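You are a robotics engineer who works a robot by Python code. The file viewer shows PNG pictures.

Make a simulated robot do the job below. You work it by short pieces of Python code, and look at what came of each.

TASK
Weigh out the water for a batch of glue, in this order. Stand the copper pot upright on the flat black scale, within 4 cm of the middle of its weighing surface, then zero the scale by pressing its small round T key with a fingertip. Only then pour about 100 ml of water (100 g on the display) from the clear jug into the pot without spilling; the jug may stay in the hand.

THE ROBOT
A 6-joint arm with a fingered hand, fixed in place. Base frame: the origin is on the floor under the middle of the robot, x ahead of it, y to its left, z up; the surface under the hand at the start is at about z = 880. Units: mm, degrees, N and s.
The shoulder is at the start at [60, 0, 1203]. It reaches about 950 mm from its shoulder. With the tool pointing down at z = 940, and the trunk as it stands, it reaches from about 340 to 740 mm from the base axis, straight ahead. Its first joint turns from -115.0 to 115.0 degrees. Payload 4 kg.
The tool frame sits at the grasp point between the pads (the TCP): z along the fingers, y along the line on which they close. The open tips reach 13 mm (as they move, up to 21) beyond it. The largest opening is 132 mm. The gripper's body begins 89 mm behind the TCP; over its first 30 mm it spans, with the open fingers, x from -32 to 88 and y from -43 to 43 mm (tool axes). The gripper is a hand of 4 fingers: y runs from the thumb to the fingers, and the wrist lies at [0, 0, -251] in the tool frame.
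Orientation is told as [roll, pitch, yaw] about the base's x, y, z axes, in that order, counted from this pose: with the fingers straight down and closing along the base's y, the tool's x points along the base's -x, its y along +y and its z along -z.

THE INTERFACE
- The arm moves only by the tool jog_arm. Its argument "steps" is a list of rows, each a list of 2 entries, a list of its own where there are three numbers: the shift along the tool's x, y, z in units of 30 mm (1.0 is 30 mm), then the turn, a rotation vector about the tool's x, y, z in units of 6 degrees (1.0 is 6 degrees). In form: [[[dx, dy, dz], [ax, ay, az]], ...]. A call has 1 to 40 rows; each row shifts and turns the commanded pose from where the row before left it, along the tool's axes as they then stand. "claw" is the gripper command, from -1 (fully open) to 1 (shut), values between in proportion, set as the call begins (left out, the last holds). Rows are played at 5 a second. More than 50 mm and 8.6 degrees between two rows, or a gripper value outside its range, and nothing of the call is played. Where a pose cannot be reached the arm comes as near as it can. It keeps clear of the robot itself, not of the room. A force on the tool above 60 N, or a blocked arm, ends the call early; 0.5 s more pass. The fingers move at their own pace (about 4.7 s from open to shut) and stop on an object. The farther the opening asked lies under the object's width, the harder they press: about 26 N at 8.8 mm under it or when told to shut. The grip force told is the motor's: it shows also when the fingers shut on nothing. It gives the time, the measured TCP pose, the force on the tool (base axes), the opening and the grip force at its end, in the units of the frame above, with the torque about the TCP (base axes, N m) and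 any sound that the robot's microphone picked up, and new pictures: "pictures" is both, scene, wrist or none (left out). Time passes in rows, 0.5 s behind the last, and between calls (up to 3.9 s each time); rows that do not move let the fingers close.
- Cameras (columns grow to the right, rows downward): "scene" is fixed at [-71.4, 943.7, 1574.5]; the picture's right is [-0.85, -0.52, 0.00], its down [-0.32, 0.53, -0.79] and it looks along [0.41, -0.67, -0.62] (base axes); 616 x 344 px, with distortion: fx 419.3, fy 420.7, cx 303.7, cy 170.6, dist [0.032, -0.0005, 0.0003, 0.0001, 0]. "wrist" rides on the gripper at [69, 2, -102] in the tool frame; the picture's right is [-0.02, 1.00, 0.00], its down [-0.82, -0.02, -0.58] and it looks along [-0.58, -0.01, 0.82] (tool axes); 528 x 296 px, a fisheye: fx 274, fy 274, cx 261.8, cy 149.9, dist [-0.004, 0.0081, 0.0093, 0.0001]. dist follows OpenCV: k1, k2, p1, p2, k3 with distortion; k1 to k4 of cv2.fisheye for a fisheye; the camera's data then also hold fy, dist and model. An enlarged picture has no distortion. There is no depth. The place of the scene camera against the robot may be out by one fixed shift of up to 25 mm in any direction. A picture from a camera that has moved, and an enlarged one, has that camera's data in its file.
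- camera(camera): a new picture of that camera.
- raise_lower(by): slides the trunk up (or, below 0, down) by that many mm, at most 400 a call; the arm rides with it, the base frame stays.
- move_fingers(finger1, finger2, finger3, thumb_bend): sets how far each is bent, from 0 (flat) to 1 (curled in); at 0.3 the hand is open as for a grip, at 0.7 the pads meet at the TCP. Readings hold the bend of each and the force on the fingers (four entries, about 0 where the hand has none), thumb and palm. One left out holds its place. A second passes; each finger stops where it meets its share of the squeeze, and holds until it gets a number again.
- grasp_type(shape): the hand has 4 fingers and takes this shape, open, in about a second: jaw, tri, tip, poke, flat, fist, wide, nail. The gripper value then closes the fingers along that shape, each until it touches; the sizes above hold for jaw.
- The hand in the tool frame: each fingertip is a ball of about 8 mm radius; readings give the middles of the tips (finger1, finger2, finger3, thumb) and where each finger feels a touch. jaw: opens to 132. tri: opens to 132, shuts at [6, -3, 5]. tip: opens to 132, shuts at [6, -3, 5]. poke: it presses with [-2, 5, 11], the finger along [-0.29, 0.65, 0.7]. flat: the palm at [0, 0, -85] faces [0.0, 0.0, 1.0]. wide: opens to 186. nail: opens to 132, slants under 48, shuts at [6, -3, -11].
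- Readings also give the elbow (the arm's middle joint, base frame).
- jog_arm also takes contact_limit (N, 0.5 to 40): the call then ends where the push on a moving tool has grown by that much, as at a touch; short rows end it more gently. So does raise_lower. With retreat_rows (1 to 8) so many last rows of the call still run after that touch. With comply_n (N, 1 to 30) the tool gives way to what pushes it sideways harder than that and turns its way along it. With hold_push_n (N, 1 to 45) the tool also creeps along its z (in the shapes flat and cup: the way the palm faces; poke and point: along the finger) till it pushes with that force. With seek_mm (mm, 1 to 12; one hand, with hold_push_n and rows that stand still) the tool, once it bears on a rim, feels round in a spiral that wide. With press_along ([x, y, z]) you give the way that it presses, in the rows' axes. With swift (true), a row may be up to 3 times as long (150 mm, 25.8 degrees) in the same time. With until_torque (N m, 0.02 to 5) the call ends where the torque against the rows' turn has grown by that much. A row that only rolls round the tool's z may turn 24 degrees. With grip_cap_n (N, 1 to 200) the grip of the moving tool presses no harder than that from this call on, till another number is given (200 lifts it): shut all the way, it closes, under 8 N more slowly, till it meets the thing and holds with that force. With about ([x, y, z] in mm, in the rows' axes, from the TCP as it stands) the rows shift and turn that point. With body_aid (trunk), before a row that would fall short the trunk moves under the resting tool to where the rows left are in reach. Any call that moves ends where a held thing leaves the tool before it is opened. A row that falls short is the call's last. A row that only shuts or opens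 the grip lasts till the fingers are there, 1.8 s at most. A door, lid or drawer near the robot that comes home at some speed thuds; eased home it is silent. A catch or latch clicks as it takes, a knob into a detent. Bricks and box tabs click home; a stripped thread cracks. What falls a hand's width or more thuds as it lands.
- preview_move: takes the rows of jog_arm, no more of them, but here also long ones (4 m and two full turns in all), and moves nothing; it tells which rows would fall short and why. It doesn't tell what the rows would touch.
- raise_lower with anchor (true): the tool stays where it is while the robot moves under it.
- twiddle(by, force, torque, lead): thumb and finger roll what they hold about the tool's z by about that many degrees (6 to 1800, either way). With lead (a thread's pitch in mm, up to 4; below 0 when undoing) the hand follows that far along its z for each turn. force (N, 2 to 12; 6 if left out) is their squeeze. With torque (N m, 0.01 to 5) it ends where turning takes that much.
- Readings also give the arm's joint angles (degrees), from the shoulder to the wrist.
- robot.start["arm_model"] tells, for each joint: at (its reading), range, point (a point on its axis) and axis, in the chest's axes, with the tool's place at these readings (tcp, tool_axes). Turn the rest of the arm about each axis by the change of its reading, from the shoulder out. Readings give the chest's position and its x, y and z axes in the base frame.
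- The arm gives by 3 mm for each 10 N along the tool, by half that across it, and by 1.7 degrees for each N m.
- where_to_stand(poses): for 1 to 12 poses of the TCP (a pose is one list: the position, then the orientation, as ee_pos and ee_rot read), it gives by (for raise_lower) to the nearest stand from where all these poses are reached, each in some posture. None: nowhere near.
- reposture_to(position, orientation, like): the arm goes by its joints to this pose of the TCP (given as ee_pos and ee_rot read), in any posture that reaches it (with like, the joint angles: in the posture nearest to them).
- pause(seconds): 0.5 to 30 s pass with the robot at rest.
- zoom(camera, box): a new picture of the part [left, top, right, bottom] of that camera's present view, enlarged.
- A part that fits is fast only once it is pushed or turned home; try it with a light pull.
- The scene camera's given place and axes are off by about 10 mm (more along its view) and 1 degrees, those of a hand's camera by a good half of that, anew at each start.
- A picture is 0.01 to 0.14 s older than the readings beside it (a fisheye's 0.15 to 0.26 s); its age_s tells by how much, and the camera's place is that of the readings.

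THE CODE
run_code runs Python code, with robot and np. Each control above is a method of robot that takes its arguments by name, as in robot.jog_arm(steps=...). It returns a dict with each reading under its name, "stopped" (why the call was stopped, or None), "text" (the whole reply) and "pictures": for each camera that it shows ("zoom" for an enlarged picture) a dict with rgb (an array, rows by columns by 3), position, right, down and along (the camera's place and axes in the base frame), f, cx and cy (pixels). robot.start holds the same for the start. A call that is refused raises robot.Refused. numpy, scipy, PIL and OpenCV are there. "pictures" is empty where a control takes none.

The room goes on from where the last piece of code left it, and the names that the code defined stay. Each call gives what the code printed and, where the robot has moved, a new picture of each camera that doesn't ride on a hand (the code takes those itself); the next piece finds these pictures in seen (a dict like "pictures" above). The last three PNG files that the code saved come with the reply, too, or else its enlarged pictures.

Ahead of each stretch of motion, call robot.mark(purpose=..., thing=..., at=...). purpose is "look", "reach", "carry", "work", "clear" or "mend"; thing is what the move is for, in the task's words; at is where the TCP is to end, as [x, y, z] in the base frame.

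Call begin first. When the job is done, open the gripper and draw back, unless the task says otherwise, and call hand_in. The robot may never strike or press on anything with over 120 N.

Request:
begin()

```text
The code runs in /workdir/runs/start0.
time: 0.0
ee_pos: [332.1, 238.9, 1269.0]
ee_rot: [-0.1, 0.0, 0.0]
ft_force: [-0.2, 0.3, -0.4]
ft_torque: [0.02, -0.04, 0.0]
opening: 131.9
finger_force: 0.0
shape: jaw
bend: [0.3, 0.3, 0.3, 0.3]
finger forces: [0.1, 0.0, 0.1, 0.1, 0.0, 0.0]
fingertips: [[17.8, 74.7, 5.0], [-17.9, 74.0, 4.6], [-18.6, -74.3, 5.5], [18.3, -74.1, 5.2]]
joint angles: [-41.3, 4.4, 0.0, 105.7, 0.0, 69.9, -48.8]
elbow: [109.6, 45.0, 1588.7]
trunk travel left (down, up): [-910.0, 80.0]
chest position: [-0.4, -0.7, 1203.6]
chest axes: [[1.0, 0.0004, 0.0], [-0.0004, 1.0, 0.0], [0.0, 0.0, 1.0]]
at 0 s; pictures: scene
```

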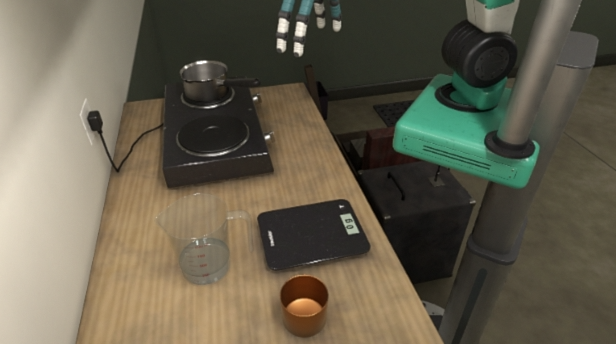

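```python
from PIL import Image
import cv2, json
print({k:v for k,v in robot.start.items() if k not in('pictures','text')})
def save(p,n,s=1):
    im=Image.fromarray(p['rgb']); 
    if s!=1: im=im.resize((im.width*s,im.height*s),Image.LANCZOS)
    im.save(n)
def info(p): return {k:v for k,v in p.items() if k!='rgb'}
r=robot.camera(camera='wrist'); w0=r['pictures']['wrist']; print(info(w0)); save(w0,'w0.png',2)
r=robot.zoom(camera='scene',box=[140,170,400,344]); z0=r['pictures']['zoom']; print(info(z0), z0['rgb'].shape); save(z0,'z0.png')
s0=robot.start['pictures']['scene']; print(info(s0)); save(s0,'s0.png',2)
```

```text
{'stopped': None, 'time': 0.0, 'ee_pos': [332.1, 238.9, 1269.0], 'ee_rot': [-0.1, 0.0, 0.0], 'ft_force': [-0.2, 0.3, -0.4], 'ft_torque': [0.02, -0.04, 0.0], 'opening': 131.9, 'finger_force': 0.0, 'shape': 'jaw', 'bend': [0.3, 0.3, 0.3, 0.3], 'finger forces': [0.1, 0.0, 0.1, 0.1, 0.0, 0.0], 'fingertips': [[17.8, 74.7, 5.0], [-17.9, 74.0, 4.6], [-18.6, -74.3, 5.5], [18.3, -74.1, 5.2]], 'joint angles': [-41.3, 4.4, 0.0, 105.7, 0.0, 69.9, -48.8], 'elbow': [109.6, 45.0, 1588.7], 'trunk travel left (down, up)': [-910.0, 80.0], 'chest position': [-0.4, -0.7, 1203.6], 'chest axes': [[1.0, 0.0004, 0.0], [-0.0004, 1.0, 0.0], [0.0, 0.0, 1.0]], 'arm_model': {'at': [-41.26, 4.44, 0.0, 105.7, 0.0, 69.86, -48.76], 'range': [[-112.0, 112.0], [-18.0, 155.0], [0.0, 0.0], [2.0, 147.0], [-164.0, 164.0], [-115.0, 115.0], [-172.0, 172.0]], 'point': [[60.0, 0.0, -100.0], [60.0, 0.0, 0.0], [66.8, 6.0, 116.6], [110.6, 44.4, 385.8], [188.1, 112.3, 387.7], [332.1, 238.7, 317.4], [332.1, 238.7, 247.4]], 'axis': [[0.0, 0.0, -1.0], [-0.6595, 0.7517, 0.0], [0.0, 0.0, 0.0], [-0.6595, 0.7517, 0.0], [0.7058, 0.6192, -0.3443], [-0.6595, 0.7517, 0.0], [0.0001, 0.0, -1.0]], 'slides': [False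, False, False, False, False, False, False], 'tcp': [332.1, 238.7, 66.1], 'tool_axes': [[-1.0, -0.0004, -0.0001], [-0.0004, 1.0, 0.0], [0.0001, 0.0, -1.0]]}}
{'position': array([ 263.3,  241.5, 1372.5]), 'right': array([ 2.390e-02,  9.997e-01, -1.000e-04]), 'down': array([ 0.8163, -0.0195,  0.5773]), 'along': array([ 0.5771, -0.0139, -0.8166]), 'f': 274.0, 'cx': 261.8, 'cy': 149.9, 'fy': 274.0, 'dist': array([-0.004 ,  0.0081,  0.0093,  0.0001]), 'model': 'fisheye', 'age_s': 0.202}
{'position': array([ -71.4,  943.7, 1574.5]), 'right': array([-0.8526, -0.5226,  0.    ]), 'down': array([-0.3236,  0.5278, -0.7853]), 'along': array([ 0.4104, -0.6695, -0.6191]), 'f': 842.7, 'cx': 375.0, 'cy': 1.2, 'age_s': 0.071} (346, 616, 3)
{'position': array([ -71.4,  943.7, 1574.5]), 'right': array([-0.8526, -0.5226,  0.    ]), 'down': array([-0.3236,  0.5278, -0.7853]), 'along': array([ 0.4104, -0.6695, -0.6191]), 'f': 419.3, 'cx': 303.7, 'cy': 170.6, 'fy': 420.7, 'dist': array([ 0.032 , -0.0005,  0.0003,  0.0001,  0.    ]), 'model': 'radial', 'age_s': 0.071}
at 0 s; pictures: w0.png, z0.png, s0.png
```

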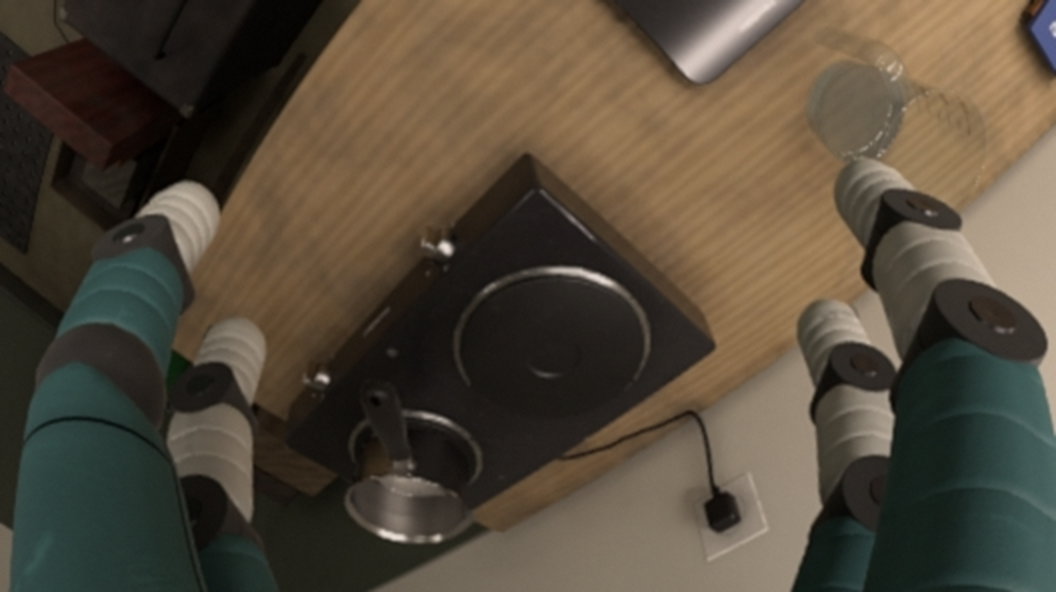

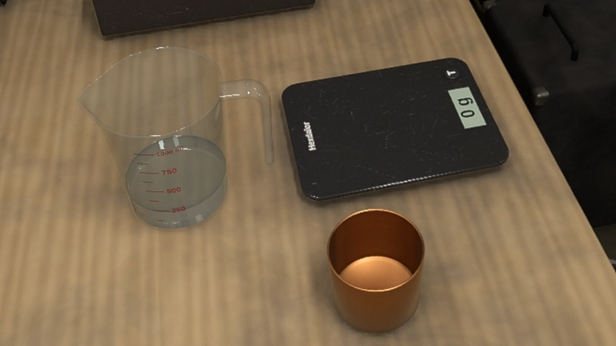

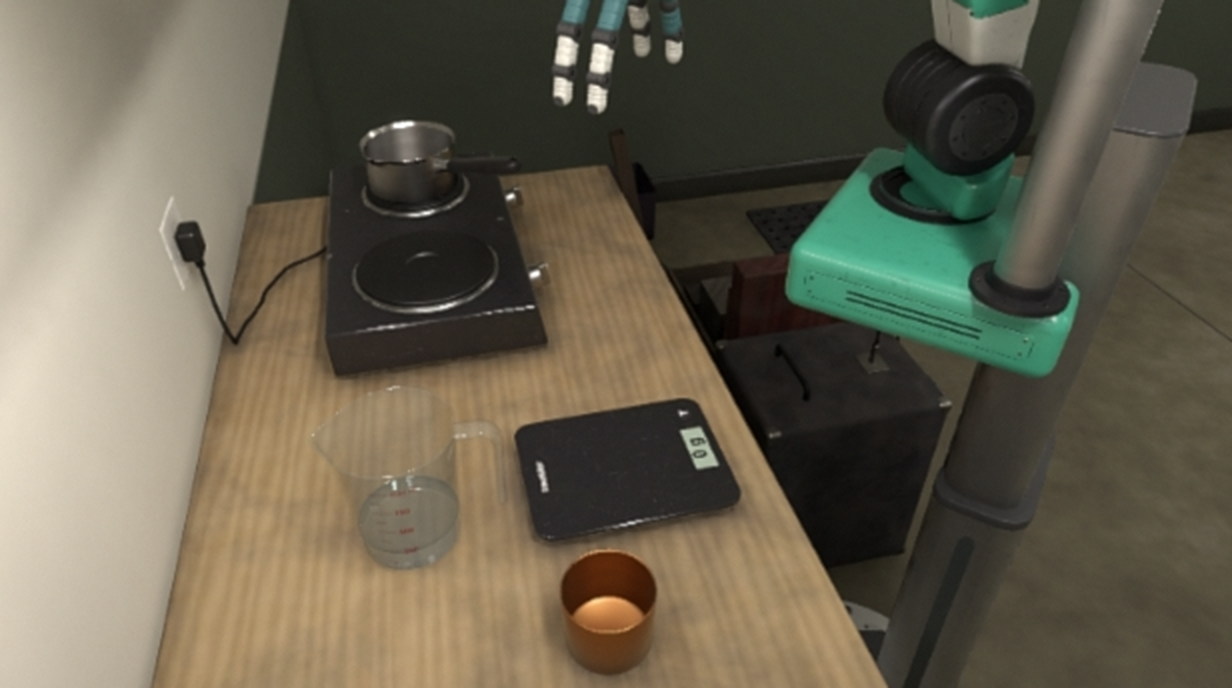

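```python
Z={}
for n,b in dict(jug=[145,185,265,295],scale=[250,190,380,280],pot=[260,268,350,344]).items():
    r=robot.zoom(camera='scene',box=b); Z[n]=r['pictures']['zoom']; print(n,info(Z[n]),Z[n]['rgb'].shape); save(Z[n],n+'.png',2)
```

```text
jug {'position': array([ -71.4,  943.7, 1574.5]), 'right': array([-0.8526, -0.5226,  0.    ]), 'down': array([-0.3236,  0.5278, -0.7853]), 'along': array([ 0.4104, -0.6695, -0.6191]), 'f': 1329.7, 'cx': 619.6, 'cy': -45.4, 'age_s': 0.071} (346, 616, 3)
scale {'position': array([ -71.4,  943.7, 1574.5]), 'right': array([-0.8526, -0.5226,  0.    ]), 'down': array([-0.3236,  0.5278, -0.7853]), 'along': array([ 0.4104, -0.6695, -0.6191]), 'f': 1623.3, 'cx': 264.2, 'cy': -74.8, 'age_s': 0.071} (346, 616, 3)
pot {'position': array([ -71.4,  943.7, 1574.5]), 'right': array([-0.8526, -0.5226,  0.    ]), 'down': array([-0.3236,  0.5278, -0.7853]), 'along': array([ 0.4104, -0.6695, -0.6191]), 'f': 1936.2, 'cx': 302.0, 'cy': -447.1, 'age_s': 0.071} (346, 616, 3)
at 0 s; pictures: jug.png, scale.png, pot.png
```

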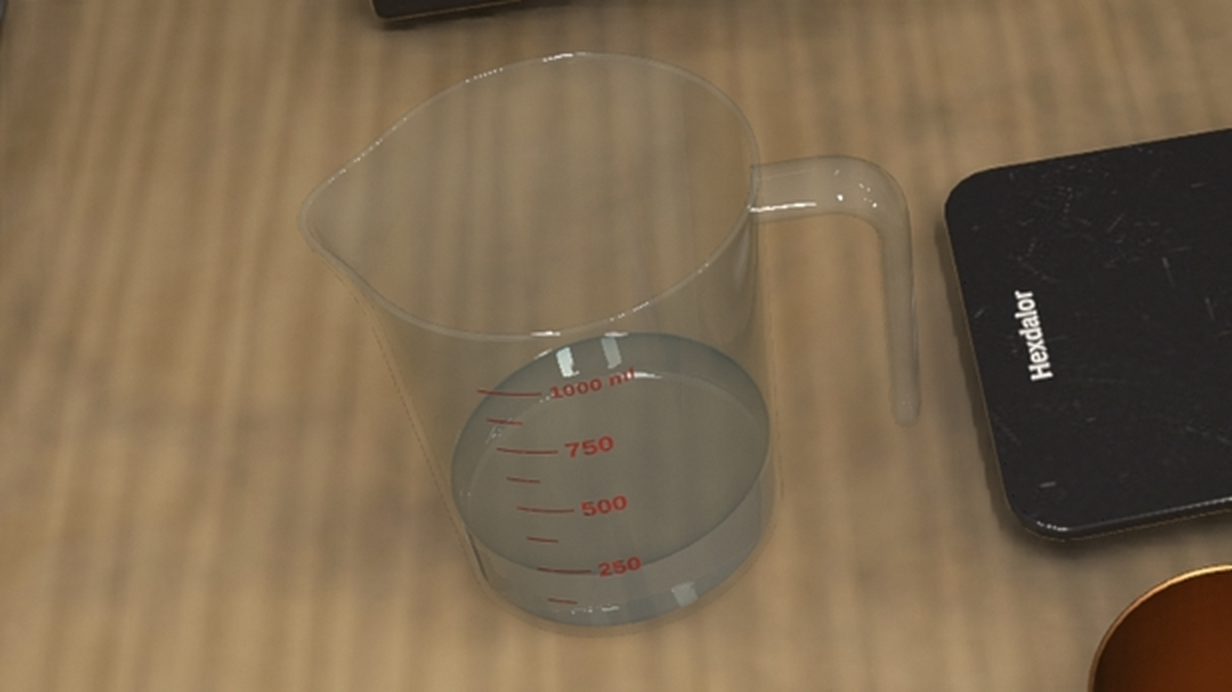

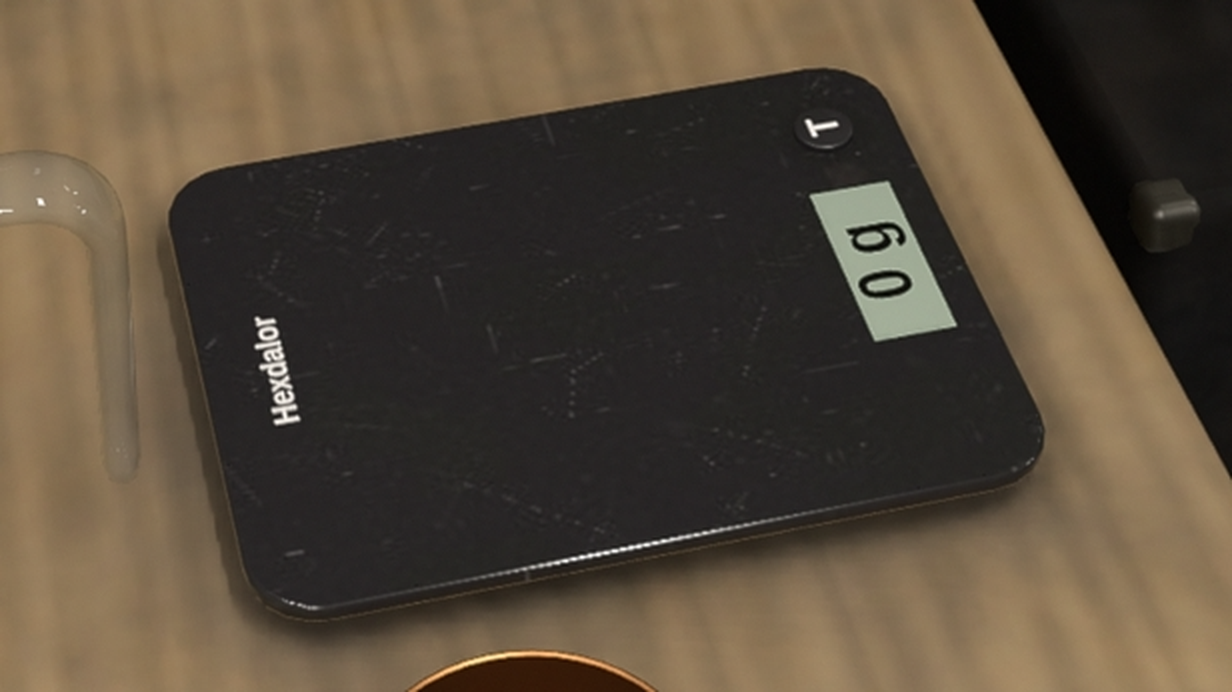

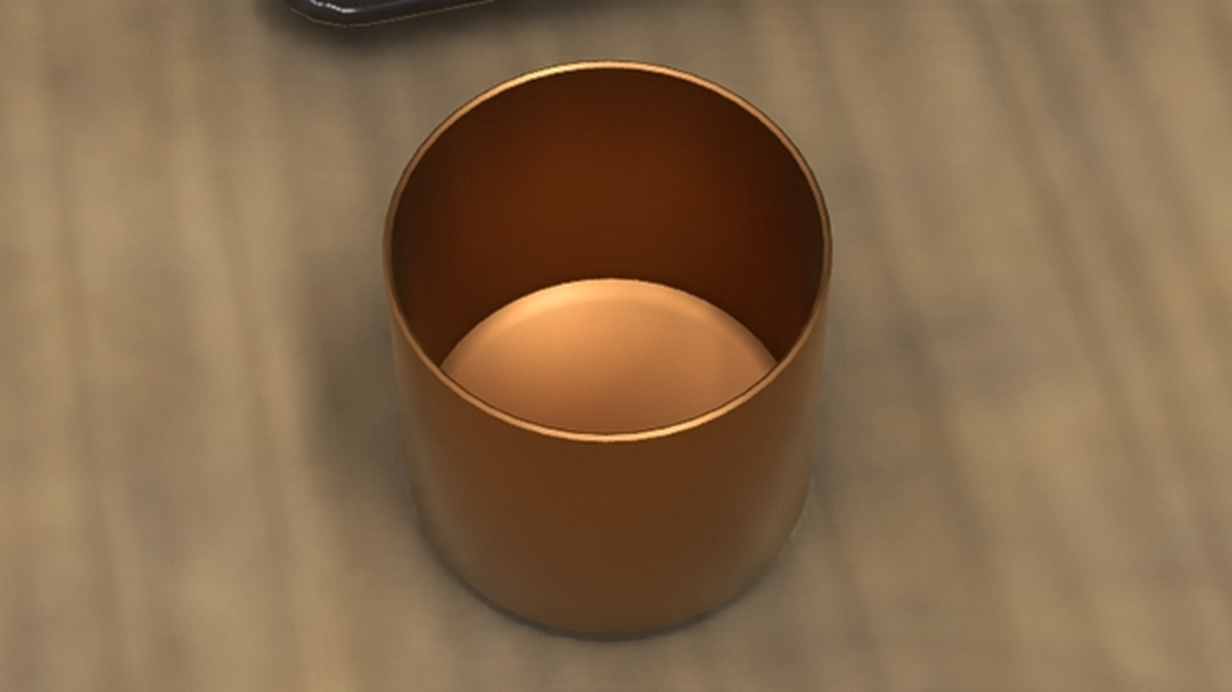

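```python
from scipy.spatial.transform import Rotation as Rot
from scipy.optimize import least_squares
np.set_printoptions(precision=1,suppress=True,linewidth=150)
def camR(p): return np.array([p['right'],p['down'],p['along']]).T
def ray(p,u,v):
    K=np.array([[p['f'],0,p['cx']],[0,p.get('fy',p['f']),p['cy']],[0,0,1.]])
    pt=np.array([[[u,v]]],float)
    m=p.get('model')
    if m=='fisheye': x=cv2.fisheye.undistortPoints(pt,K,np.array(p['dist'],float))[0,0]
    elif m=='radial': x=cv2.undistortPoints(pt,K,np.array(p['dist'],float))[0,0]
    else: x=np.array([(u-p['cx'])/p['f'],(v-p['cy'])/p['f']])
    d=camR(p)@np.array([x[0],x[1],1]); return d/np.linalg.norm(d)
def onz(p,u,v,z,s=1):
    d=ray(p,(u+.5)/s-.5,(v+.5)/s-.5); o=np.array(p['position']); return o+d*(z-o[2])/d[2]
def proj(p,P):
    P=np.atleast_2d(P).astype(float); X=(P-p['position'])@camR(p)
    K=np.array([[p['f'],0,p['cx']],[0,p.get('fy',p['f']),p['cy']],[0,0,1.]])
    m=p.get('model')
    if m=='fisheye': return cv2.fisheye.projectPoints(X[None],np.zeros(3),np.zeros(3),K,np.array(p['dist'],float))[0][0]
    return cv2.projectPoints(X,np.zeros(3),np.zeros(3),K,np.array(p['dist'],float) if m else None)[0][:,0]
def tri(obs):
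    A=np.zeros((3,3));b=np.zeros(3);L=[]
    for p,u,v,s in obs:
        d=ray(p,(u+.5)/s-.5,(v+.5)/s-.5);M=np.eye(3)-np.outer(d,d);A+=M;b+=M@p['position'];L.append((M,p['position']))
    X=np.linalg.solve(A,b);return X,[round(float(np.linalg.norm(M@(X-o))),1) for M,o in L]
def circ(P):
    P=np.array(P);A=np.c_[2*P[:,:2],np.ones(len(P))];s=np.linalg.lstsq(A,(P[:,:2]**2).sum(1),rcond=None)[0];r=np.sqrt(s[2]+s[0]**2+s[1]**2)
    return s[:2],round(r,1),round(float(np.std(np.linalg.norm(P[:,:2]-s[:2],axis=1))),2)
rim=[(608,61),(383,245),(831,245),(608,442),(450,115),(760,112),(440,375),(780,372)]
base=[(608,634),(470,585),(750,582),(425,527),(797,527)]
print('base',circ([onz(Z['pot'],*q,882,2) for q in base]))
for z in (940,950,960,970): print(z,circ([onz(Z['pot'],*q,z,2) for q in rim]))
for z in (895,905):
  print([onz(Z['scale'],*q,z,2) for q in [(158,178),(868,58),(1065,463),(258,615),(823,127),(883,260)]])
jb=[(590,637),(483,585),(778,510),(700,608),(530,622),(755,560)]
print('jbase',circ([onz(Z['jug'],*q,881,2) for q in jb]))
jr=[(570,54),(480,75),(680,70),(740,115),(760,170),(720,255),(640,307),(545,334),(460,332)]
for z in (1000,1010,1020,1030,1040): print(z,circ([onz(Z['jug'],*q,z,2) for q in jr]),onz(Z['jug'],300,218,z,2),onz(Z['jug'],760,188,z-5,2),onz(Z['jug'],860,185,z-5,2))
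print(proj(s0,np.array([332.1,238.9,1269])+np.array(robot.start['fingertips'])*[-1,1,-1])*2+.5)
print(tri([(s0,546,343,2),(w0,527,153,2)]),tri([(s0,537,305,2),(w0,538,189,2)]),tri([(s0,329,332,2),(w0,714,346,2)]),tri([(s0,424,264,2),(w0,553,352,2)]),tri([(s0,235,343,2),(w0,696,412,2)]))
r=robot.zoom(camera='scene',box=[260,0,360,64]); Z['h0']=r['pictures']['zoom']; save(Z['h0'],'h0.png',2)
print(proj(Z['h0'],np.array([332.1,238.9,1269])+np.array(robot.start['fingertips'])*[-1,1,-1])*2+.5)
r=robot.zoom(camera='wrist',box=[380,0,528,110]); Z['wj0']=r['pictures']['zoom']; save(Z['wj0'],'wj0.png',2);print(info(Z['wj0']))
```

```text
base (array([159.9, 564.3]), np.float64(40.9), 0.2)
940 (array([163.8, 559. ]), np.float64(43.1), 0.14)
950 (array([160.1, 565.1]), np.float64(42.4), 0.14)
960 (array([156.4, 571.1]), np.float64(41.8), 0.14)
970 (array([152.6, 577.2]), np.float64(41.1), 0.13)
[array([391.1, 402. , 895. ]), array([233.9, 242.7, 895. ]), array([113.4, 362.4, 895. ]), array([271.2, 519.7, 895. ]), array([231.4, 278. , 895. ]), array([190.4, 319.1, 895. ])]
[array([384.3, 410. , 905. ]), array([229.4, 253. , 905. ]), array([110.6, 371. , 905. ]), array([266.2, 525.9, 905. ]), array([226.9, 287.8, 905. ]), array([186.5, 328.3, 905. ])]
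jbase (array([394.2, 569.2]), np.float64(50.0), 0.2)
1000 (array([417.3, 550.3]), np.float64(62.0), 0.43) [ 474.  601. 1000.] [366.8 514.  995. ] [341.2 496.7 995. ]
1010 (array([408.8, 557.1]), np.float64(60.9), 0.42) [ 464.5  606.9 1010. ] [ 359.3  521.4 1005. ] [ 334.   504.4 1005. ]
1020 (array([400.3, 564. ]), np.float64(59.8), 0.41) [ 455.   612.9 1020. ] [ 351.7  528.8 1015. ] [ 326.9  512.1 1015. ]
1030 (array([391.8, 570.8]), np.float64(58.7), 0.41) [ 445.5  618.9 1030. ] [ 344.1  536.2 1025. ] [ 319.8  519.8 1025. ]
1040 (array([383.3, 577.6]), np.float64(57.7), 0.4) [ 436.   624.8 1040. ] [ 336.6  543.7 1035. ] [ 312.7  527.6 1035. ]
[[608.4 108.6]
 [576.3  99.8]
 [652.7  52.8]
 [683.8  59.2]]
(array([446.7, 242.4, 884.3]), [7.1, 7.1]) (array([454.1, 250.3, 948.5]), [5.0, 5.0]) (array([630.4, 433.9, 952.7]), [5.6, 5.6]) (array([629.8, 263.1, 955.4]), [5.9, 5.9]) (array([796.9, 459.8, 887.8]), [1.6, 1.6])
[[550.3 584.1]
 [374.7 536.6]
 [792.5 282.5]
 [962.2 316.8]]
{'position': array([ 263.3,  241.5, 1372.5]), 'right': array([ 0.,  1., -0.]), 'down': array([ 0.8, -0. ,  0.6]), 'along': array([ 0.6, -0. , -0.8]), 'f': 437.2, 'cx': -203.1, 'cy': 503.8, 'age_s': 0.202}
at 0 s; pictures: h0.png, wj0.png
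```

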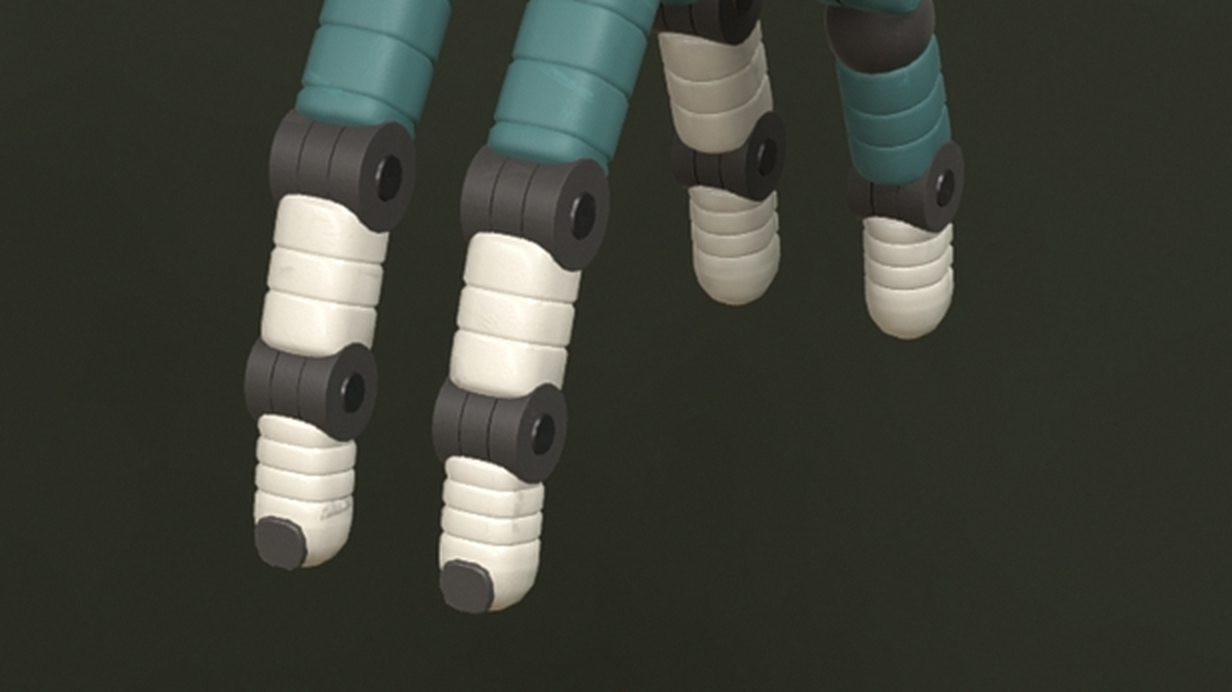

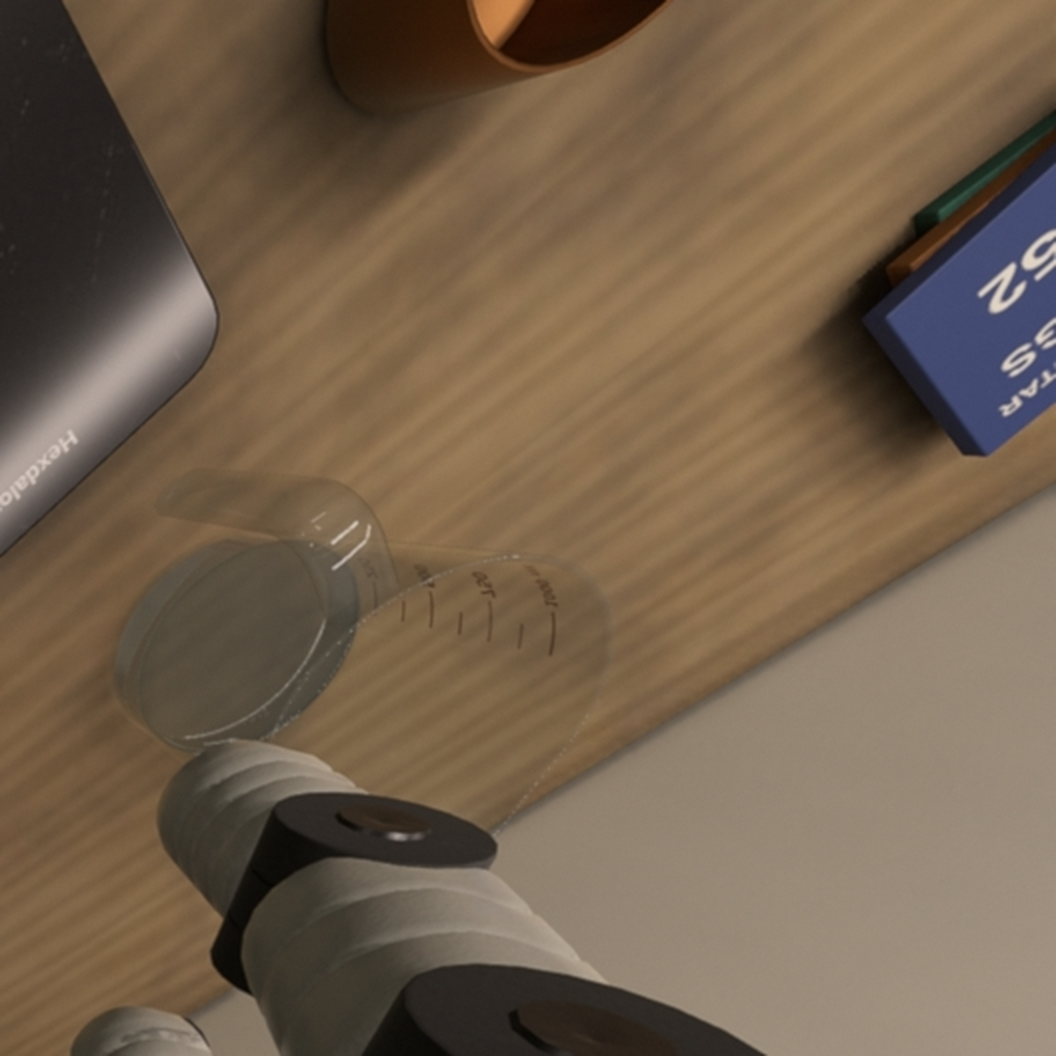

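```python
R0=np.diag([-1.,1,-1])
def RR(rpy): return Rot.from_euler('xyz',rpy,degrees=True).as_matrix()@R0
def rpy(R): return Rot.from_matrix(R@R0).as_euler('xyz',degrees=True)
def rv(v): return Rot.from_rotvec(np.radians(v)).as_matrix()
st=robot.start
def pose(r): return np.array(r['ee_pos'],float),RR(r['ee_rot'])
def tips(r): p,R=pose(r); return p+np.array(r['fingertips'])@R.T
print(proj(w0,tips(st))*2+.5)
p,R=pose(st); np.set_printoptions(precision=3); print(R.T@(w0['position']-p), R.T@camR(w0)); np.set_printoptions(precision=1)
AM=st['arm_model']
def fk(q,chest=np.array(st['chest position'])):
    Rm=np.eye(3);t=np.zeros(3);pts=[]
    for i in range(7):
        a=np.array(AM['axis'][i]);pt=np.array(AM['point'][i]);pts.append(Rm@pt+t+chest)
        Ri=rv(a*(q[i]-AM['at'][i]));t=t+Rm@(pt-Ri@pt);Rm=Rm@Ri
    return Rm@np.array(AM['tcp'])+t+chest,Rm@np.array(AM['tool_axes']).T,np.array(pts)
def ik(p,R,q0,chest=np.array(st['chest position'])):
    def f(q):
        a,B,_=fk(q,chest);return np.r_[a-p,200*Rot.from_matrix(B@R.T).as_rotvec(),1e-3*(q-q0)]
    s=least_squares(f,np.array(q0,float));return s.x,np.linalg.norm(s.fun[:6])
q0=np.array(AM['at'])
for P,o in [([160,565,1060],[0,0,38]),([160,565,920],[0,0,38]),([260,395,940],[0,0,38]),([229,283,910],[0,0,38]),([229,283,1000],[0,0,38]),([394,569,1070],[0,0,38]),([394,569,980],[0,0,38]),([394,569,980],[0,-15,38])]:
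    print(P,o,*ik(np.array(P),RR(o),q0))
for lean in (0,-15):
 for yaw in (-30,-50,-70,-90,130,160):
  q=q0.copy();print('lean',lean,'yaw',yaw)
  for th in (0,25,50,65,78):
    Rj=rv([0,0,yaw])@rv([0,th,0]); d=rv([0,0,yaw])@[1,0,0]
    lip=np.array([260,395,995+max(0,(60-th))*1.3])-12*d
    P=lip-Rj@[72,0,42]; q,e=ik(P,Rj@rv([0,lean,0])@R0,q)
    if th in(0,50,78): print('  ',th,P,q,round(e,1),fk(q)[2][5])
for n,b in dict(f1=[390,70,490,190],f2=[50,80,150,200]).items():
    r=robot.zoom(camera='wrist',box=b); Z[n]=r['pictures']['zoom']; save(Z[n],n+'.png',2); print(n,Z[n]['f'],proj(Z[n],tips(st))*2+.5)
```

```text
[[827.7 207.2]
 [792.8 325.5]
 [256.4 336.1]
 [216.3 218.9]]
[  68.8      2.419 -103.504] [[-0.024 -0.816 -0.577]
 [ 1.    -0.021 -0.012]
 [-0.002 -0.577  0.817]]
[160, 565, 1060] [0, 0, 38] [-79.9  45.7  -0.   78.4   0.   55.9 -48.1] 1.776179506621646e-05
[160, 565, 920] [0, 0, 38] [-79.9  58.5  -0.   81.2   0.   40.4 -48.1] 1.377458951270032e-05
[260, 395, 940] [0, 0, 38] [-63.1  44.3  -0.  114.2   0.   21.5 -64.9] 2.7682526893350683e-05
[229, 283, 910] [0, 0, 38] [-59.2  43.3   0.  136.9  -0.9  -0.3 -67.9] 0.0011552376640360756
[229, 283, 1000] [0, 0, 38] [-59.2  27.8   0.  136.8   0.   15.4 -68.9] 4.170665680603117e-05
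[394, 569, 1070] [0, 0, 38] [-59.6  61.5   0.   42.4   0.   76.1 -68.4] 9.713412067974973e-05
[394, 569, 980] [0, 0, 38] [-59.6  66.6   0.   48.3   0.   65.1 -68.4] 7.123957032193169e-05
[394, 569, 980] [0, -15, 38] [-61.9  56.7  -0.   73.1 -10.1  36.8 -58.8] 1.5015290204683146e-05
lean 0 yaw -30
   0 [ 187.3  437.  1031. ] [-73.7  34.3   0.  110.    0.   35.7  13.7] 0.0 [ 187.3  437.  1282.3]
   50 [ 181.7  440.2 1036.2] [-50.   43.9  -0.  112.9  63.6  57.4 -62.6] 0.0 [ 348.4  344.  1197.7]
   78 [ 201.1  429.  1056.7] [-40.9  56.8   0.  106.5  68.4  83.9 -74.1] 0.0 [ 413.9  306.1 1108.9]
lean 0 yaw -50
   0 [ 206.   459.3 1031. ] [-72.3  37.1   0.  103.9   0.   39.   32.3] 0.0 [ 206.   459.3 1282.3]
   50 [ 201.9  464.3 1036.2] [-50.   41.4   0.  120.6  84.5  49.3 -66.2] 0.0 [ 325.6  316.8 1197.7]
   78 [ 216.3  447.1 1056.7] [-39.5  53.9  -0.  119.6  88.2  78.1 -83.4] 0.0 [ 374.3  258.8 1108.9]
lean 0 yaw -70
   0 [ 231.3  473.9 1031. ] [-70.1  39.5  -0.   98.6   0.   41.9  50.1] 0.0 [ 231.3  473.9 1282.3]
   50 [ 229.1  480.  1036.2] [-51.9  39.4   0.  127.4 110.8  44.1 -73.8] 0.0 [ 294.9  299.1 1197.7]
   78 [ 236.7  458.9 1056.7] [-41.2  52.6   0.  131.7 112.   79.6 -94. ] 0.0 [ 320.8  228.  1108.9]
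lean 0 yaw -90
   0 [ 260.  479. 1031.] [-67.3  41.2   0.   94.9   0.   44.   67.3] 0.0 [ 260.   479.  1282.3]
   50 [ 260.   485.5 1036.2] [-55.7  38.   -0.  132.5 140.3  42.5 -82.1] 0.0 [ 260.   292.9 1197.7]
   78 [ 260.   463.1 1056.7] [-47.4  52.9   0.  141.3 138.5  88.6 -99.5] 0.0 [ 260.   217.2 1108.9]
lean 0 yaw 130
   0 [ 314.   330.7 1031. ] [ -52.5   30.6   -0.   118.2    0.    31.1 -167.5] 0.0 [ 314.   330.7 1282.3]
   50 [ 318.1  325.7 1036.2] [ -74.1   47.4   -0.   103.   -42.5   69.7 -115.9] 0.0 [ 194.4  473.2 1197.7]
   78 [ 303.7  342.9 1056.7] [ -80.8   62.    -0.    89.2  -48.3   97.2 -111.6] 0.0 [ 145.7  531.2 1108.9]
lean 0 yaw 160
   0 [ 338.9  366.3 1031. ] [ -52.7   34.9    0.   108.8    0.    36.3 -197.3] 0.0 [ 338.9  366.3 1282.3]
   50 [ 345.   364.1 1036.2] [ -76.4   43.4    0.   114.3  -67.    55.8 -117.1] 0.0 [ 164.1  429.9 1197.7]
   78 [ 323.9  371.7 1056.7] [ -85.8   56.2   -0.   108.9  -71.7   82.4 -104.4] 0.0 [  93.   455.8 1108.9]
lean -15 yaw -30
   0 [ 187.3  437.  1031. ] [-81.4  37.2   0.  105.9 -20.2  44.3  36.8] 0.0 [ 130.9  469.5 1273.7]
   50 [ 181.7  440.2 1036.2] [-56.2  37.9   0.  113.8  53.6  45.3 -48.3] 0.0 [ 306.5  368.1 1242. ]
   78 [ 201.1  429.  1056.7] [-43.5  48.2   0.  109.9  64.7  70.9 -67.8] 0.0 [ 395.   317.1 1170.8]
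lean -15 yaw -50
   0 [ 206.   459.3 1031. ] [-78.4  42.    0.   95.  -14.6  53.3  48.3] 0.0 [ 164.2  509.2 1273.7]
   50 [ 201.9  464.3 1036.2] [-56.5  36.3   0.  117.8  69.   36.1 -44.7] 0.0 [ 294.5  353.9 1242. ]
   78 [ 216.3  447.1 1056.7] [-42.6  44.8   0.  121.5  85.6  63.2 -74.7] 0.0 [ 360.2  275.6 1170.8]
lean -15 yaw -70
   0 [ 231.3  473.9 1031. ] [-74.4  46.3  -0.   85.5  -9.9  60.9  60.2] 0.0 [ 209.   535.  1273.7]
   50 [ 229.1  480.  1036.2] [-57.6  34.9  -0.  121.3  88.9  27.  -45.5] 0.0 [ 278.4  344.5 1242. ]
   78 [ 236.7  458.9 1056.7] [-44.5  42.4  -0.  132.2 111.9  60.9 -84.4] 0.0 [ 313.3  248.5 1170.8]
lean -15 yaw -90
   0 [ 260.  479. 1031.] [-69.8  49.5   0.   78.4  -5.6  66.4  72.7] 0.0 [ 260.   544.  1273.7]
   50 [ 260.   485.5 1036.2] [-59.6  34.   -0.  123.9 117.4  19.1 -54.4] 0.0 [ 260.   341.3 1242. ]
   78 [ 260.   463.1 1056.7] [-50.1  41.3  -0.  140.6 140.7  64.5 -91.3] 0.0 [ 260.   239.1 1170.8]
lean -15 yaw 130
   0 [ 314.   330.7 1031. ] [ -43.5   30.8   -0.   120.5   29.9   31.2 -202.5] 0.0 [ 355.8  280.8 1273.7]
   50 [ 318.1  325.7 1036.2] [ -69.2   39.9   -0.   108.6  -36.9   56.5 -123.1] 0.0 [ 225.5  436.1 1242. ]
   78 [ 303.7  342.9 1056.7] [ -79.    53.4   -0.    94.9  -44.    84.8 -114.3] 0.0 [ 159.8  514.4 1170.8]
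lean -15 yaw 160
   0 [ 338.9  366.3 1031. ] [ -45.4   38.2   -0.   103.8   19.1   46.1 -218.9] 0.0 [ 400.   344.  1273.7]
   50 [ 345.   364.1 1036.2] [ -70.1   37.6   -0.   114.6  -56.2   43.6 -132.6] 0.0 [ 209.5  413.4 1242. ]
   78 [ 323.9  371.7 1056.7] [ -83.2   47.6   -0.   112.1  -68.1   69.2 -111.3] 0.0 [ 113.5  448.3 1170.8]
f1 840.3 [[  200.3   376.7]
 [   47.    783.7]
 [-1746.4   818.9]
 [-1918.3   417.1]]
f2 930.9 [[3026.7  260.5]
 [2856.8  711.4]
 [ 870.1  750.4]
 [ 679.7  305.3]]
at 0 s; pictures: f1.png, f2.png
```

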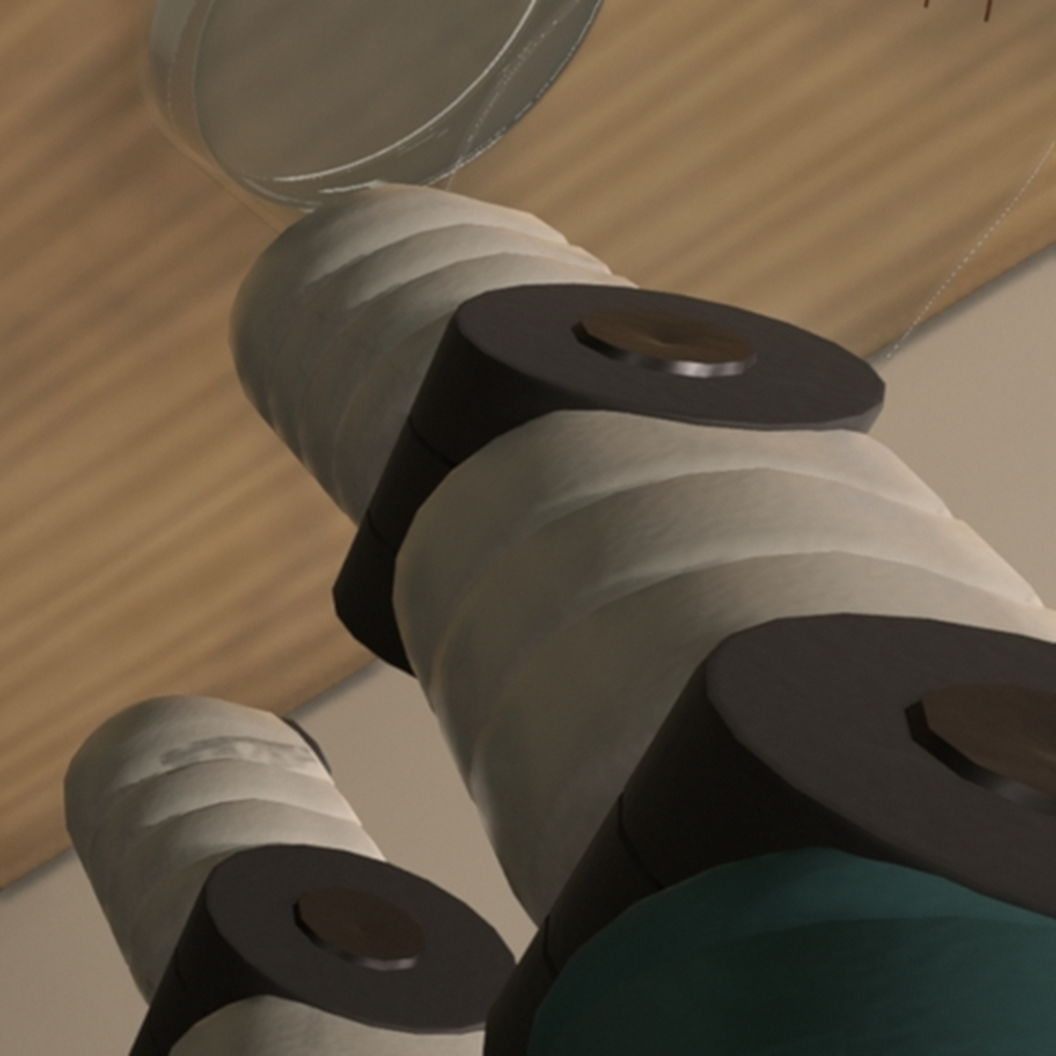

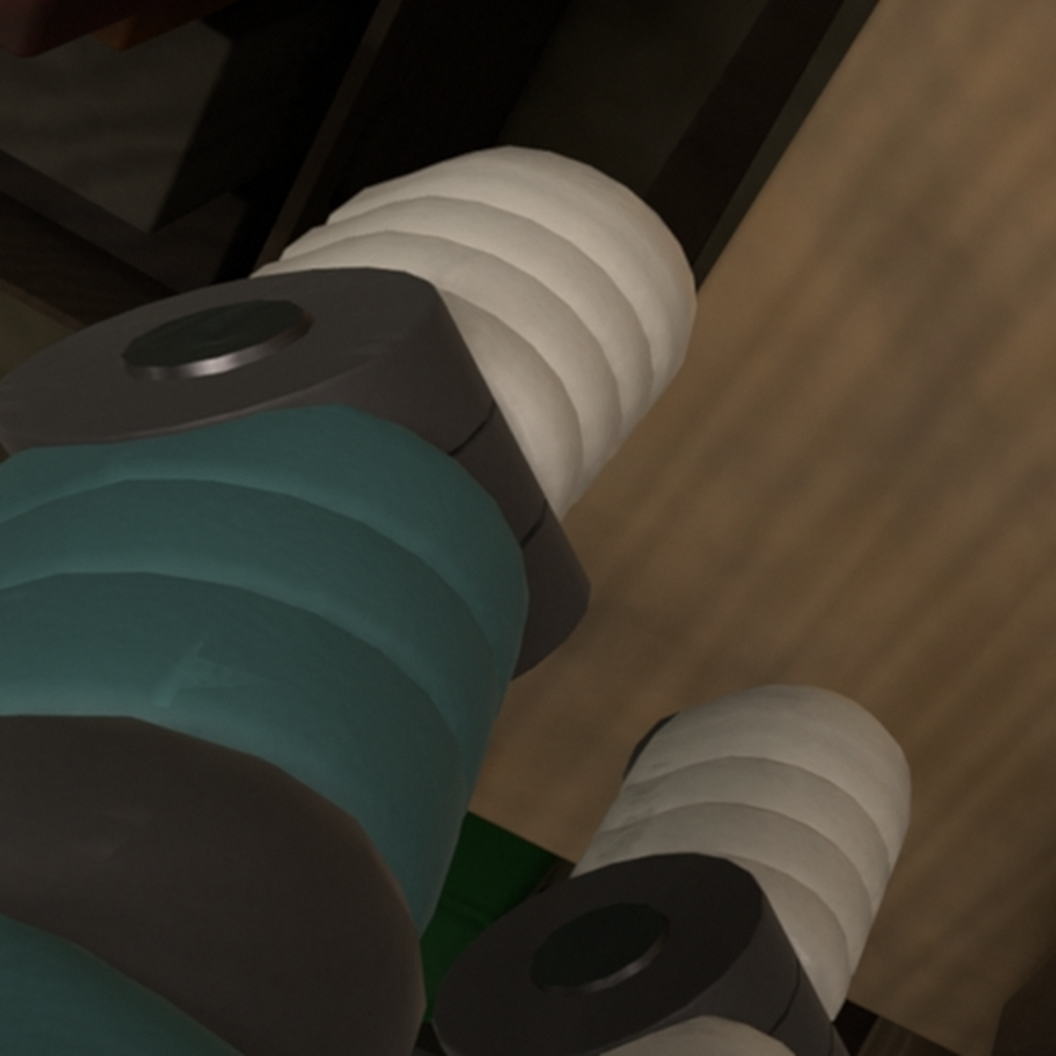

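```python
r=robot.zoom(camera='scene',box=[100,90,300,200]); Z['st']=r['pictures']['zoom']; save(Z['st'],'st.png',2)
r=robot.zoom(camera='wrist',box=[190,10,390,230]); Z['wst']=r['pictures']['zoom']; save(Z['wst'],'wst.png',2)
```

```text
at 0 s; pictures: st.png, wst.png
```

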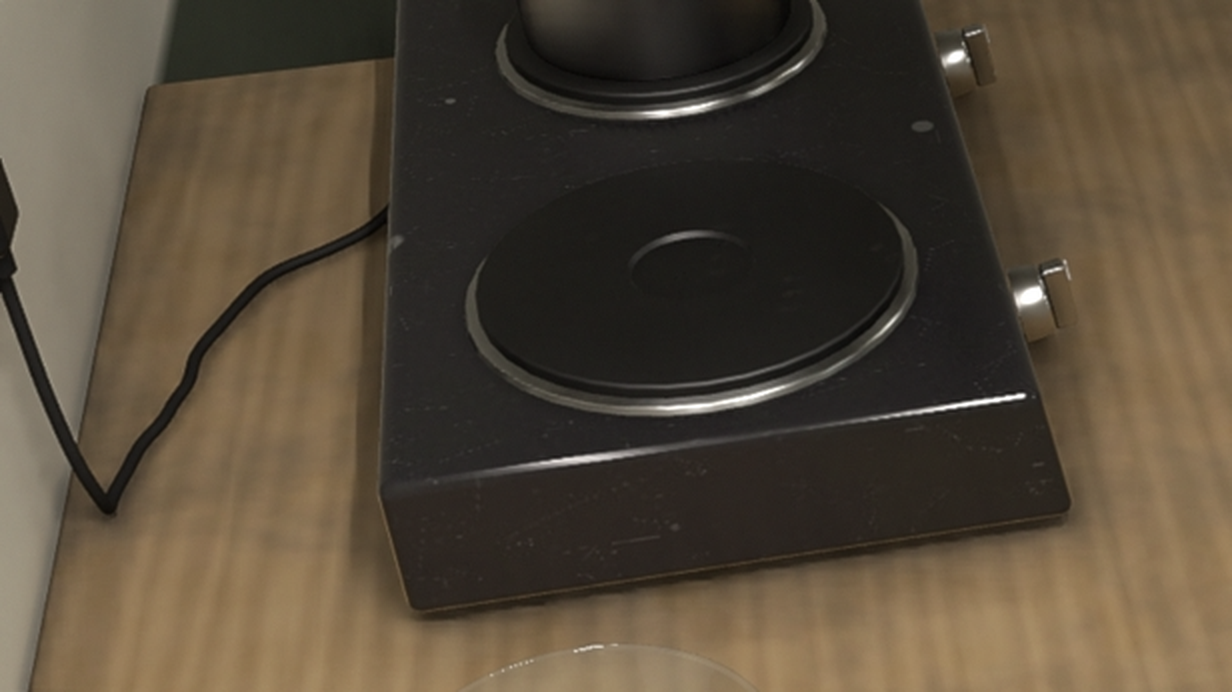

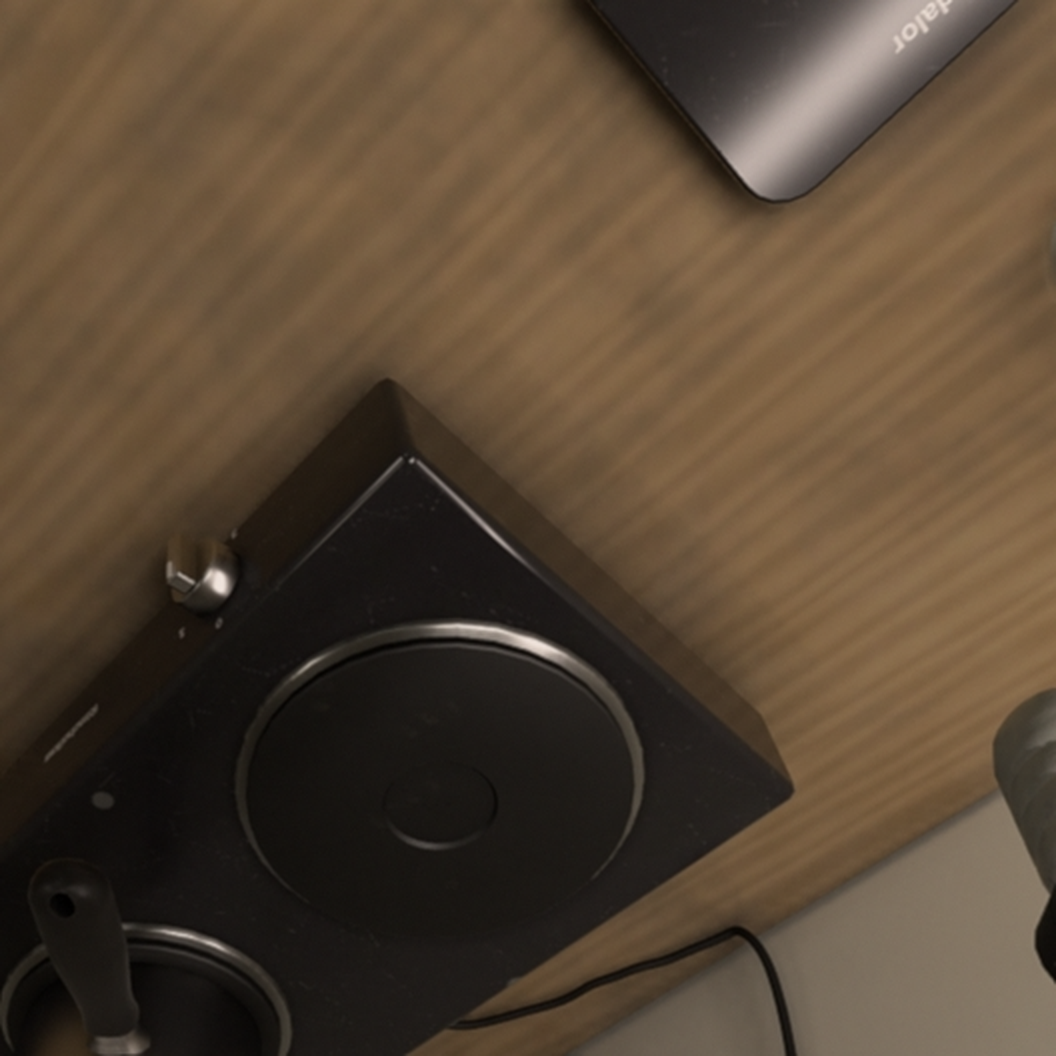

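```python
CS=np.zeros(6);CW=np.zeros(6)
def isS(p): return np.linalg.norm(np.array(p['position'])-s0['position'])<1
def cor(p,cs=None,cw=None):
    c=(CS if cs is None else cs) if isS(p) else (CW if cw is None else cw)
    Rc=camR(p);q=dict(p);q['position']=p['position']+Rc@c[:3];Rn=Rc@rv(c[3:]);q['right'],q['down'],q['along']=Rn.T;return q
def lray(p,u,v,s=2): return camR(p).T@ray(p,(u+.5)/s-.5,(v+.5)/s-.5)
p,R=pose(st);T0=p+np.array([[18,74,5],[-18,74,5],[-18,-74,5],[18,-74,5]])@R.T
KN=[(Z['h0'],490,562,T0[0],1),(Z['h0'],304,521,T0[1],1),(Z['h0'],736,262,T0[2],1),(Z['h0'],909,295,T0[3],1),
    (Z['f1'],365,325,T0[0],1.5),(Z['f1'],168,797,T0[1],1.5),(Z['f2'],800,792,T0[2],1.5),(Z['f2'],555,285,T0[3],1.5)]
FE={'c1':[(Z['st'],1069,512),(Z['wst'],388,380)],'c2':[(Z['st'],1035,395),(Z['wst'],409,457)],'c3':[(Z['st'],381,490),(Z['wst'],793,790)],'c4':[(Z['st'],412,609),(Z['wst'],761,715)],
 'dot':[(Z['st'],922,126),(Z['wst'],103,800)],'hob':[(Z['st'],692,264),(Z['wst'],441,805)],'cord':[(Z['st'],109,507),(Z['wst'],738,932)],'dot2':[(Z['st'],397,242),(Z['wst'],516,980)],
 'r':[(Z['scale'],263,318),(Z['wst'],896,49)],'H':[(Z['scale'],287,423),(Z['wj0'],73,436)],'hend':[(Z['jug'],906,415),(Z['wj0'],170,494)]}
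ZP={'cord':(883,3)}
def BA(verbose=True):
    global CS,CW,PT
    names=list(FE);X0=[tri([(cor(p),u,v,2) for p,u,v in FE[n]])[0] for n in names]
    ob=[(camR(p),np.array(p['position']),isS(p),lray(p,u,v),i,None,.7) for i,n in enumerate(names) for p,u,v in FE[n]]+[(camR(p),np.array(p['position']),isS(p),lray(p,u,v),None,X,sg) for p,u,v,X,sg in KN]
    def f(x):
        cs,cw=x[:6],x[6:12];Rs,Rw=rv(cs[3:]),rv(cw[3:]);X=x[12:].reshape(-1,3);o=[]
        for Rc,pos,S,d,i,Xk,sg in ob:
            P=X[i] if Xk is None else Xk
            l=(Rs if S else Rw).T@(Rc.T@(P-pos)-(cs if S else cw)[:3]);o+=list(np.cross(l,d)/sg)
        o+=list(cs/[10,10,15,1,1,1])+list(cw/[5,5,9,.6,.6,.6])
        o+=[(X[names.index(n)][2]-z)/sg for n,(z,sg) in ZP.items()]
        return np.array(o)
    s=least_squares(f,np.r_[CS,CW,np.ravel(X0)]);CS,CW=s.x[:6],s.x[6:12];PT=dict(zip(names,s.x[12:].reshape(-1,3)))
    if verbose: print('CS',CS.round(2).tolist(),'CW',CW.round(2).tolist());print(PT);print(np.linalg.norm(s.fun[:3*len(ob)].reshape(-1,3),axis=1))
BA()
def meas():
    print('potbase',circ([onz(cor(Z['pot']),*q,882,2) for q in base]))
    for z in (945,950,955): print(z,circ([onz(cor(Z['pot']),*q,z,2) for q in rim]))
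    z=PT['H'][2];print([onz(cor(Z['scale']),*q,z,2) for q in [(158,178),(868,58),(1065,463),(258,615),(823,127),(883,260)]])
    print('jbase',circ([onz(cor(Z['jug']),*q,881,2) for q in jb]))
    J=cor(Z['jug'])
    for z in (1020,1025,1030): print(z,circ([onz(J,*q,z,2) for q in jr]),onz(J,300,218,z,2),onz(J,760,188,z-5,2),onz(J,860,185,z-5,2))
meas()
```

```text
CS [9.4, 3.47, 14.92, 0.29, 0.12, -0.01] CW [-1.75, 0.09, 12.98, 0.38, -0.17, 0.67]
{'c1': array([438.4, 239.3, 889.9]), 'c2': array([447.2, 246.5, 951.3]), 'c3': array([626.7, 427.2, 948.3]), 'c4': array([625.2, 428.2, 889.6]), 'dot': array([616.2,  97.8, 952. ]), 'hob': array([615.7, 257.9, 963.2]), 'cord': array([792.5, 442. , 883.4]), 'dot2': array([751.6, 298.5, 951.5]), 'r': array([320.4, 425.4, 899.4]), 'H': array([292.3, 453.6, 899. ]), 'hend': array([314.7, 497.5, 910.5])}
[0.4 0.4 0.8 0.8 1.2 1.2 1.1 1.1 0.2 0.2 0.1 0.1 1.  1.  0.3 0.3 0.1 0.1 0.4 0.4 0.5 0.5 0.5 0.5 0.7 0.3 0.5 0.4 0.3 0.8]
potbase (array([153.9, 552.9]), np.float64(40.3), 0.2)
945 (array([155.5, 551.3]), np.float64(42.2), 0.14)
950 (array([153.7, 554.4]), np.float64(41.8), 0.14)
955 (array([151.8, 557.5]), np.float64(41.5), 0.13)
[array([379.5, 394.9, 899. ]), array([225.3, 238.1, 899. ]), array([106.9, 356.6, 899. ]), array([261.7, 511. , 899. ]), array([222.8, 273. , 899. ]), array([182.5, 313.7, 899. ])]
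jbase (array([385.1, 557.2]), np.float64(49.3), 0.21)
1020 (array([389.5, 553.9]), np.float64(59.0), 0.37) [ 443.1  602.  1020. ] [ 341.7  519.2 1015. ] [ 317.4  502.8 1015. ]
1025 (array([385.3, 557.4]), np.float64(58.5), 0.37) [ 438.3  605.  1025. ] [ 337.9  523.  1020. ] [ 313.8  506.7 1020. ]
1030 (array([381. , 560.9]), np.float64(58.0), 0.36) [ 433.5  608.  1030. ] [ 334.1  526.7 1025. ] [ 310.2  510.6 1025. ]
at 0 s; pictures: none, as the robot has not moved
```

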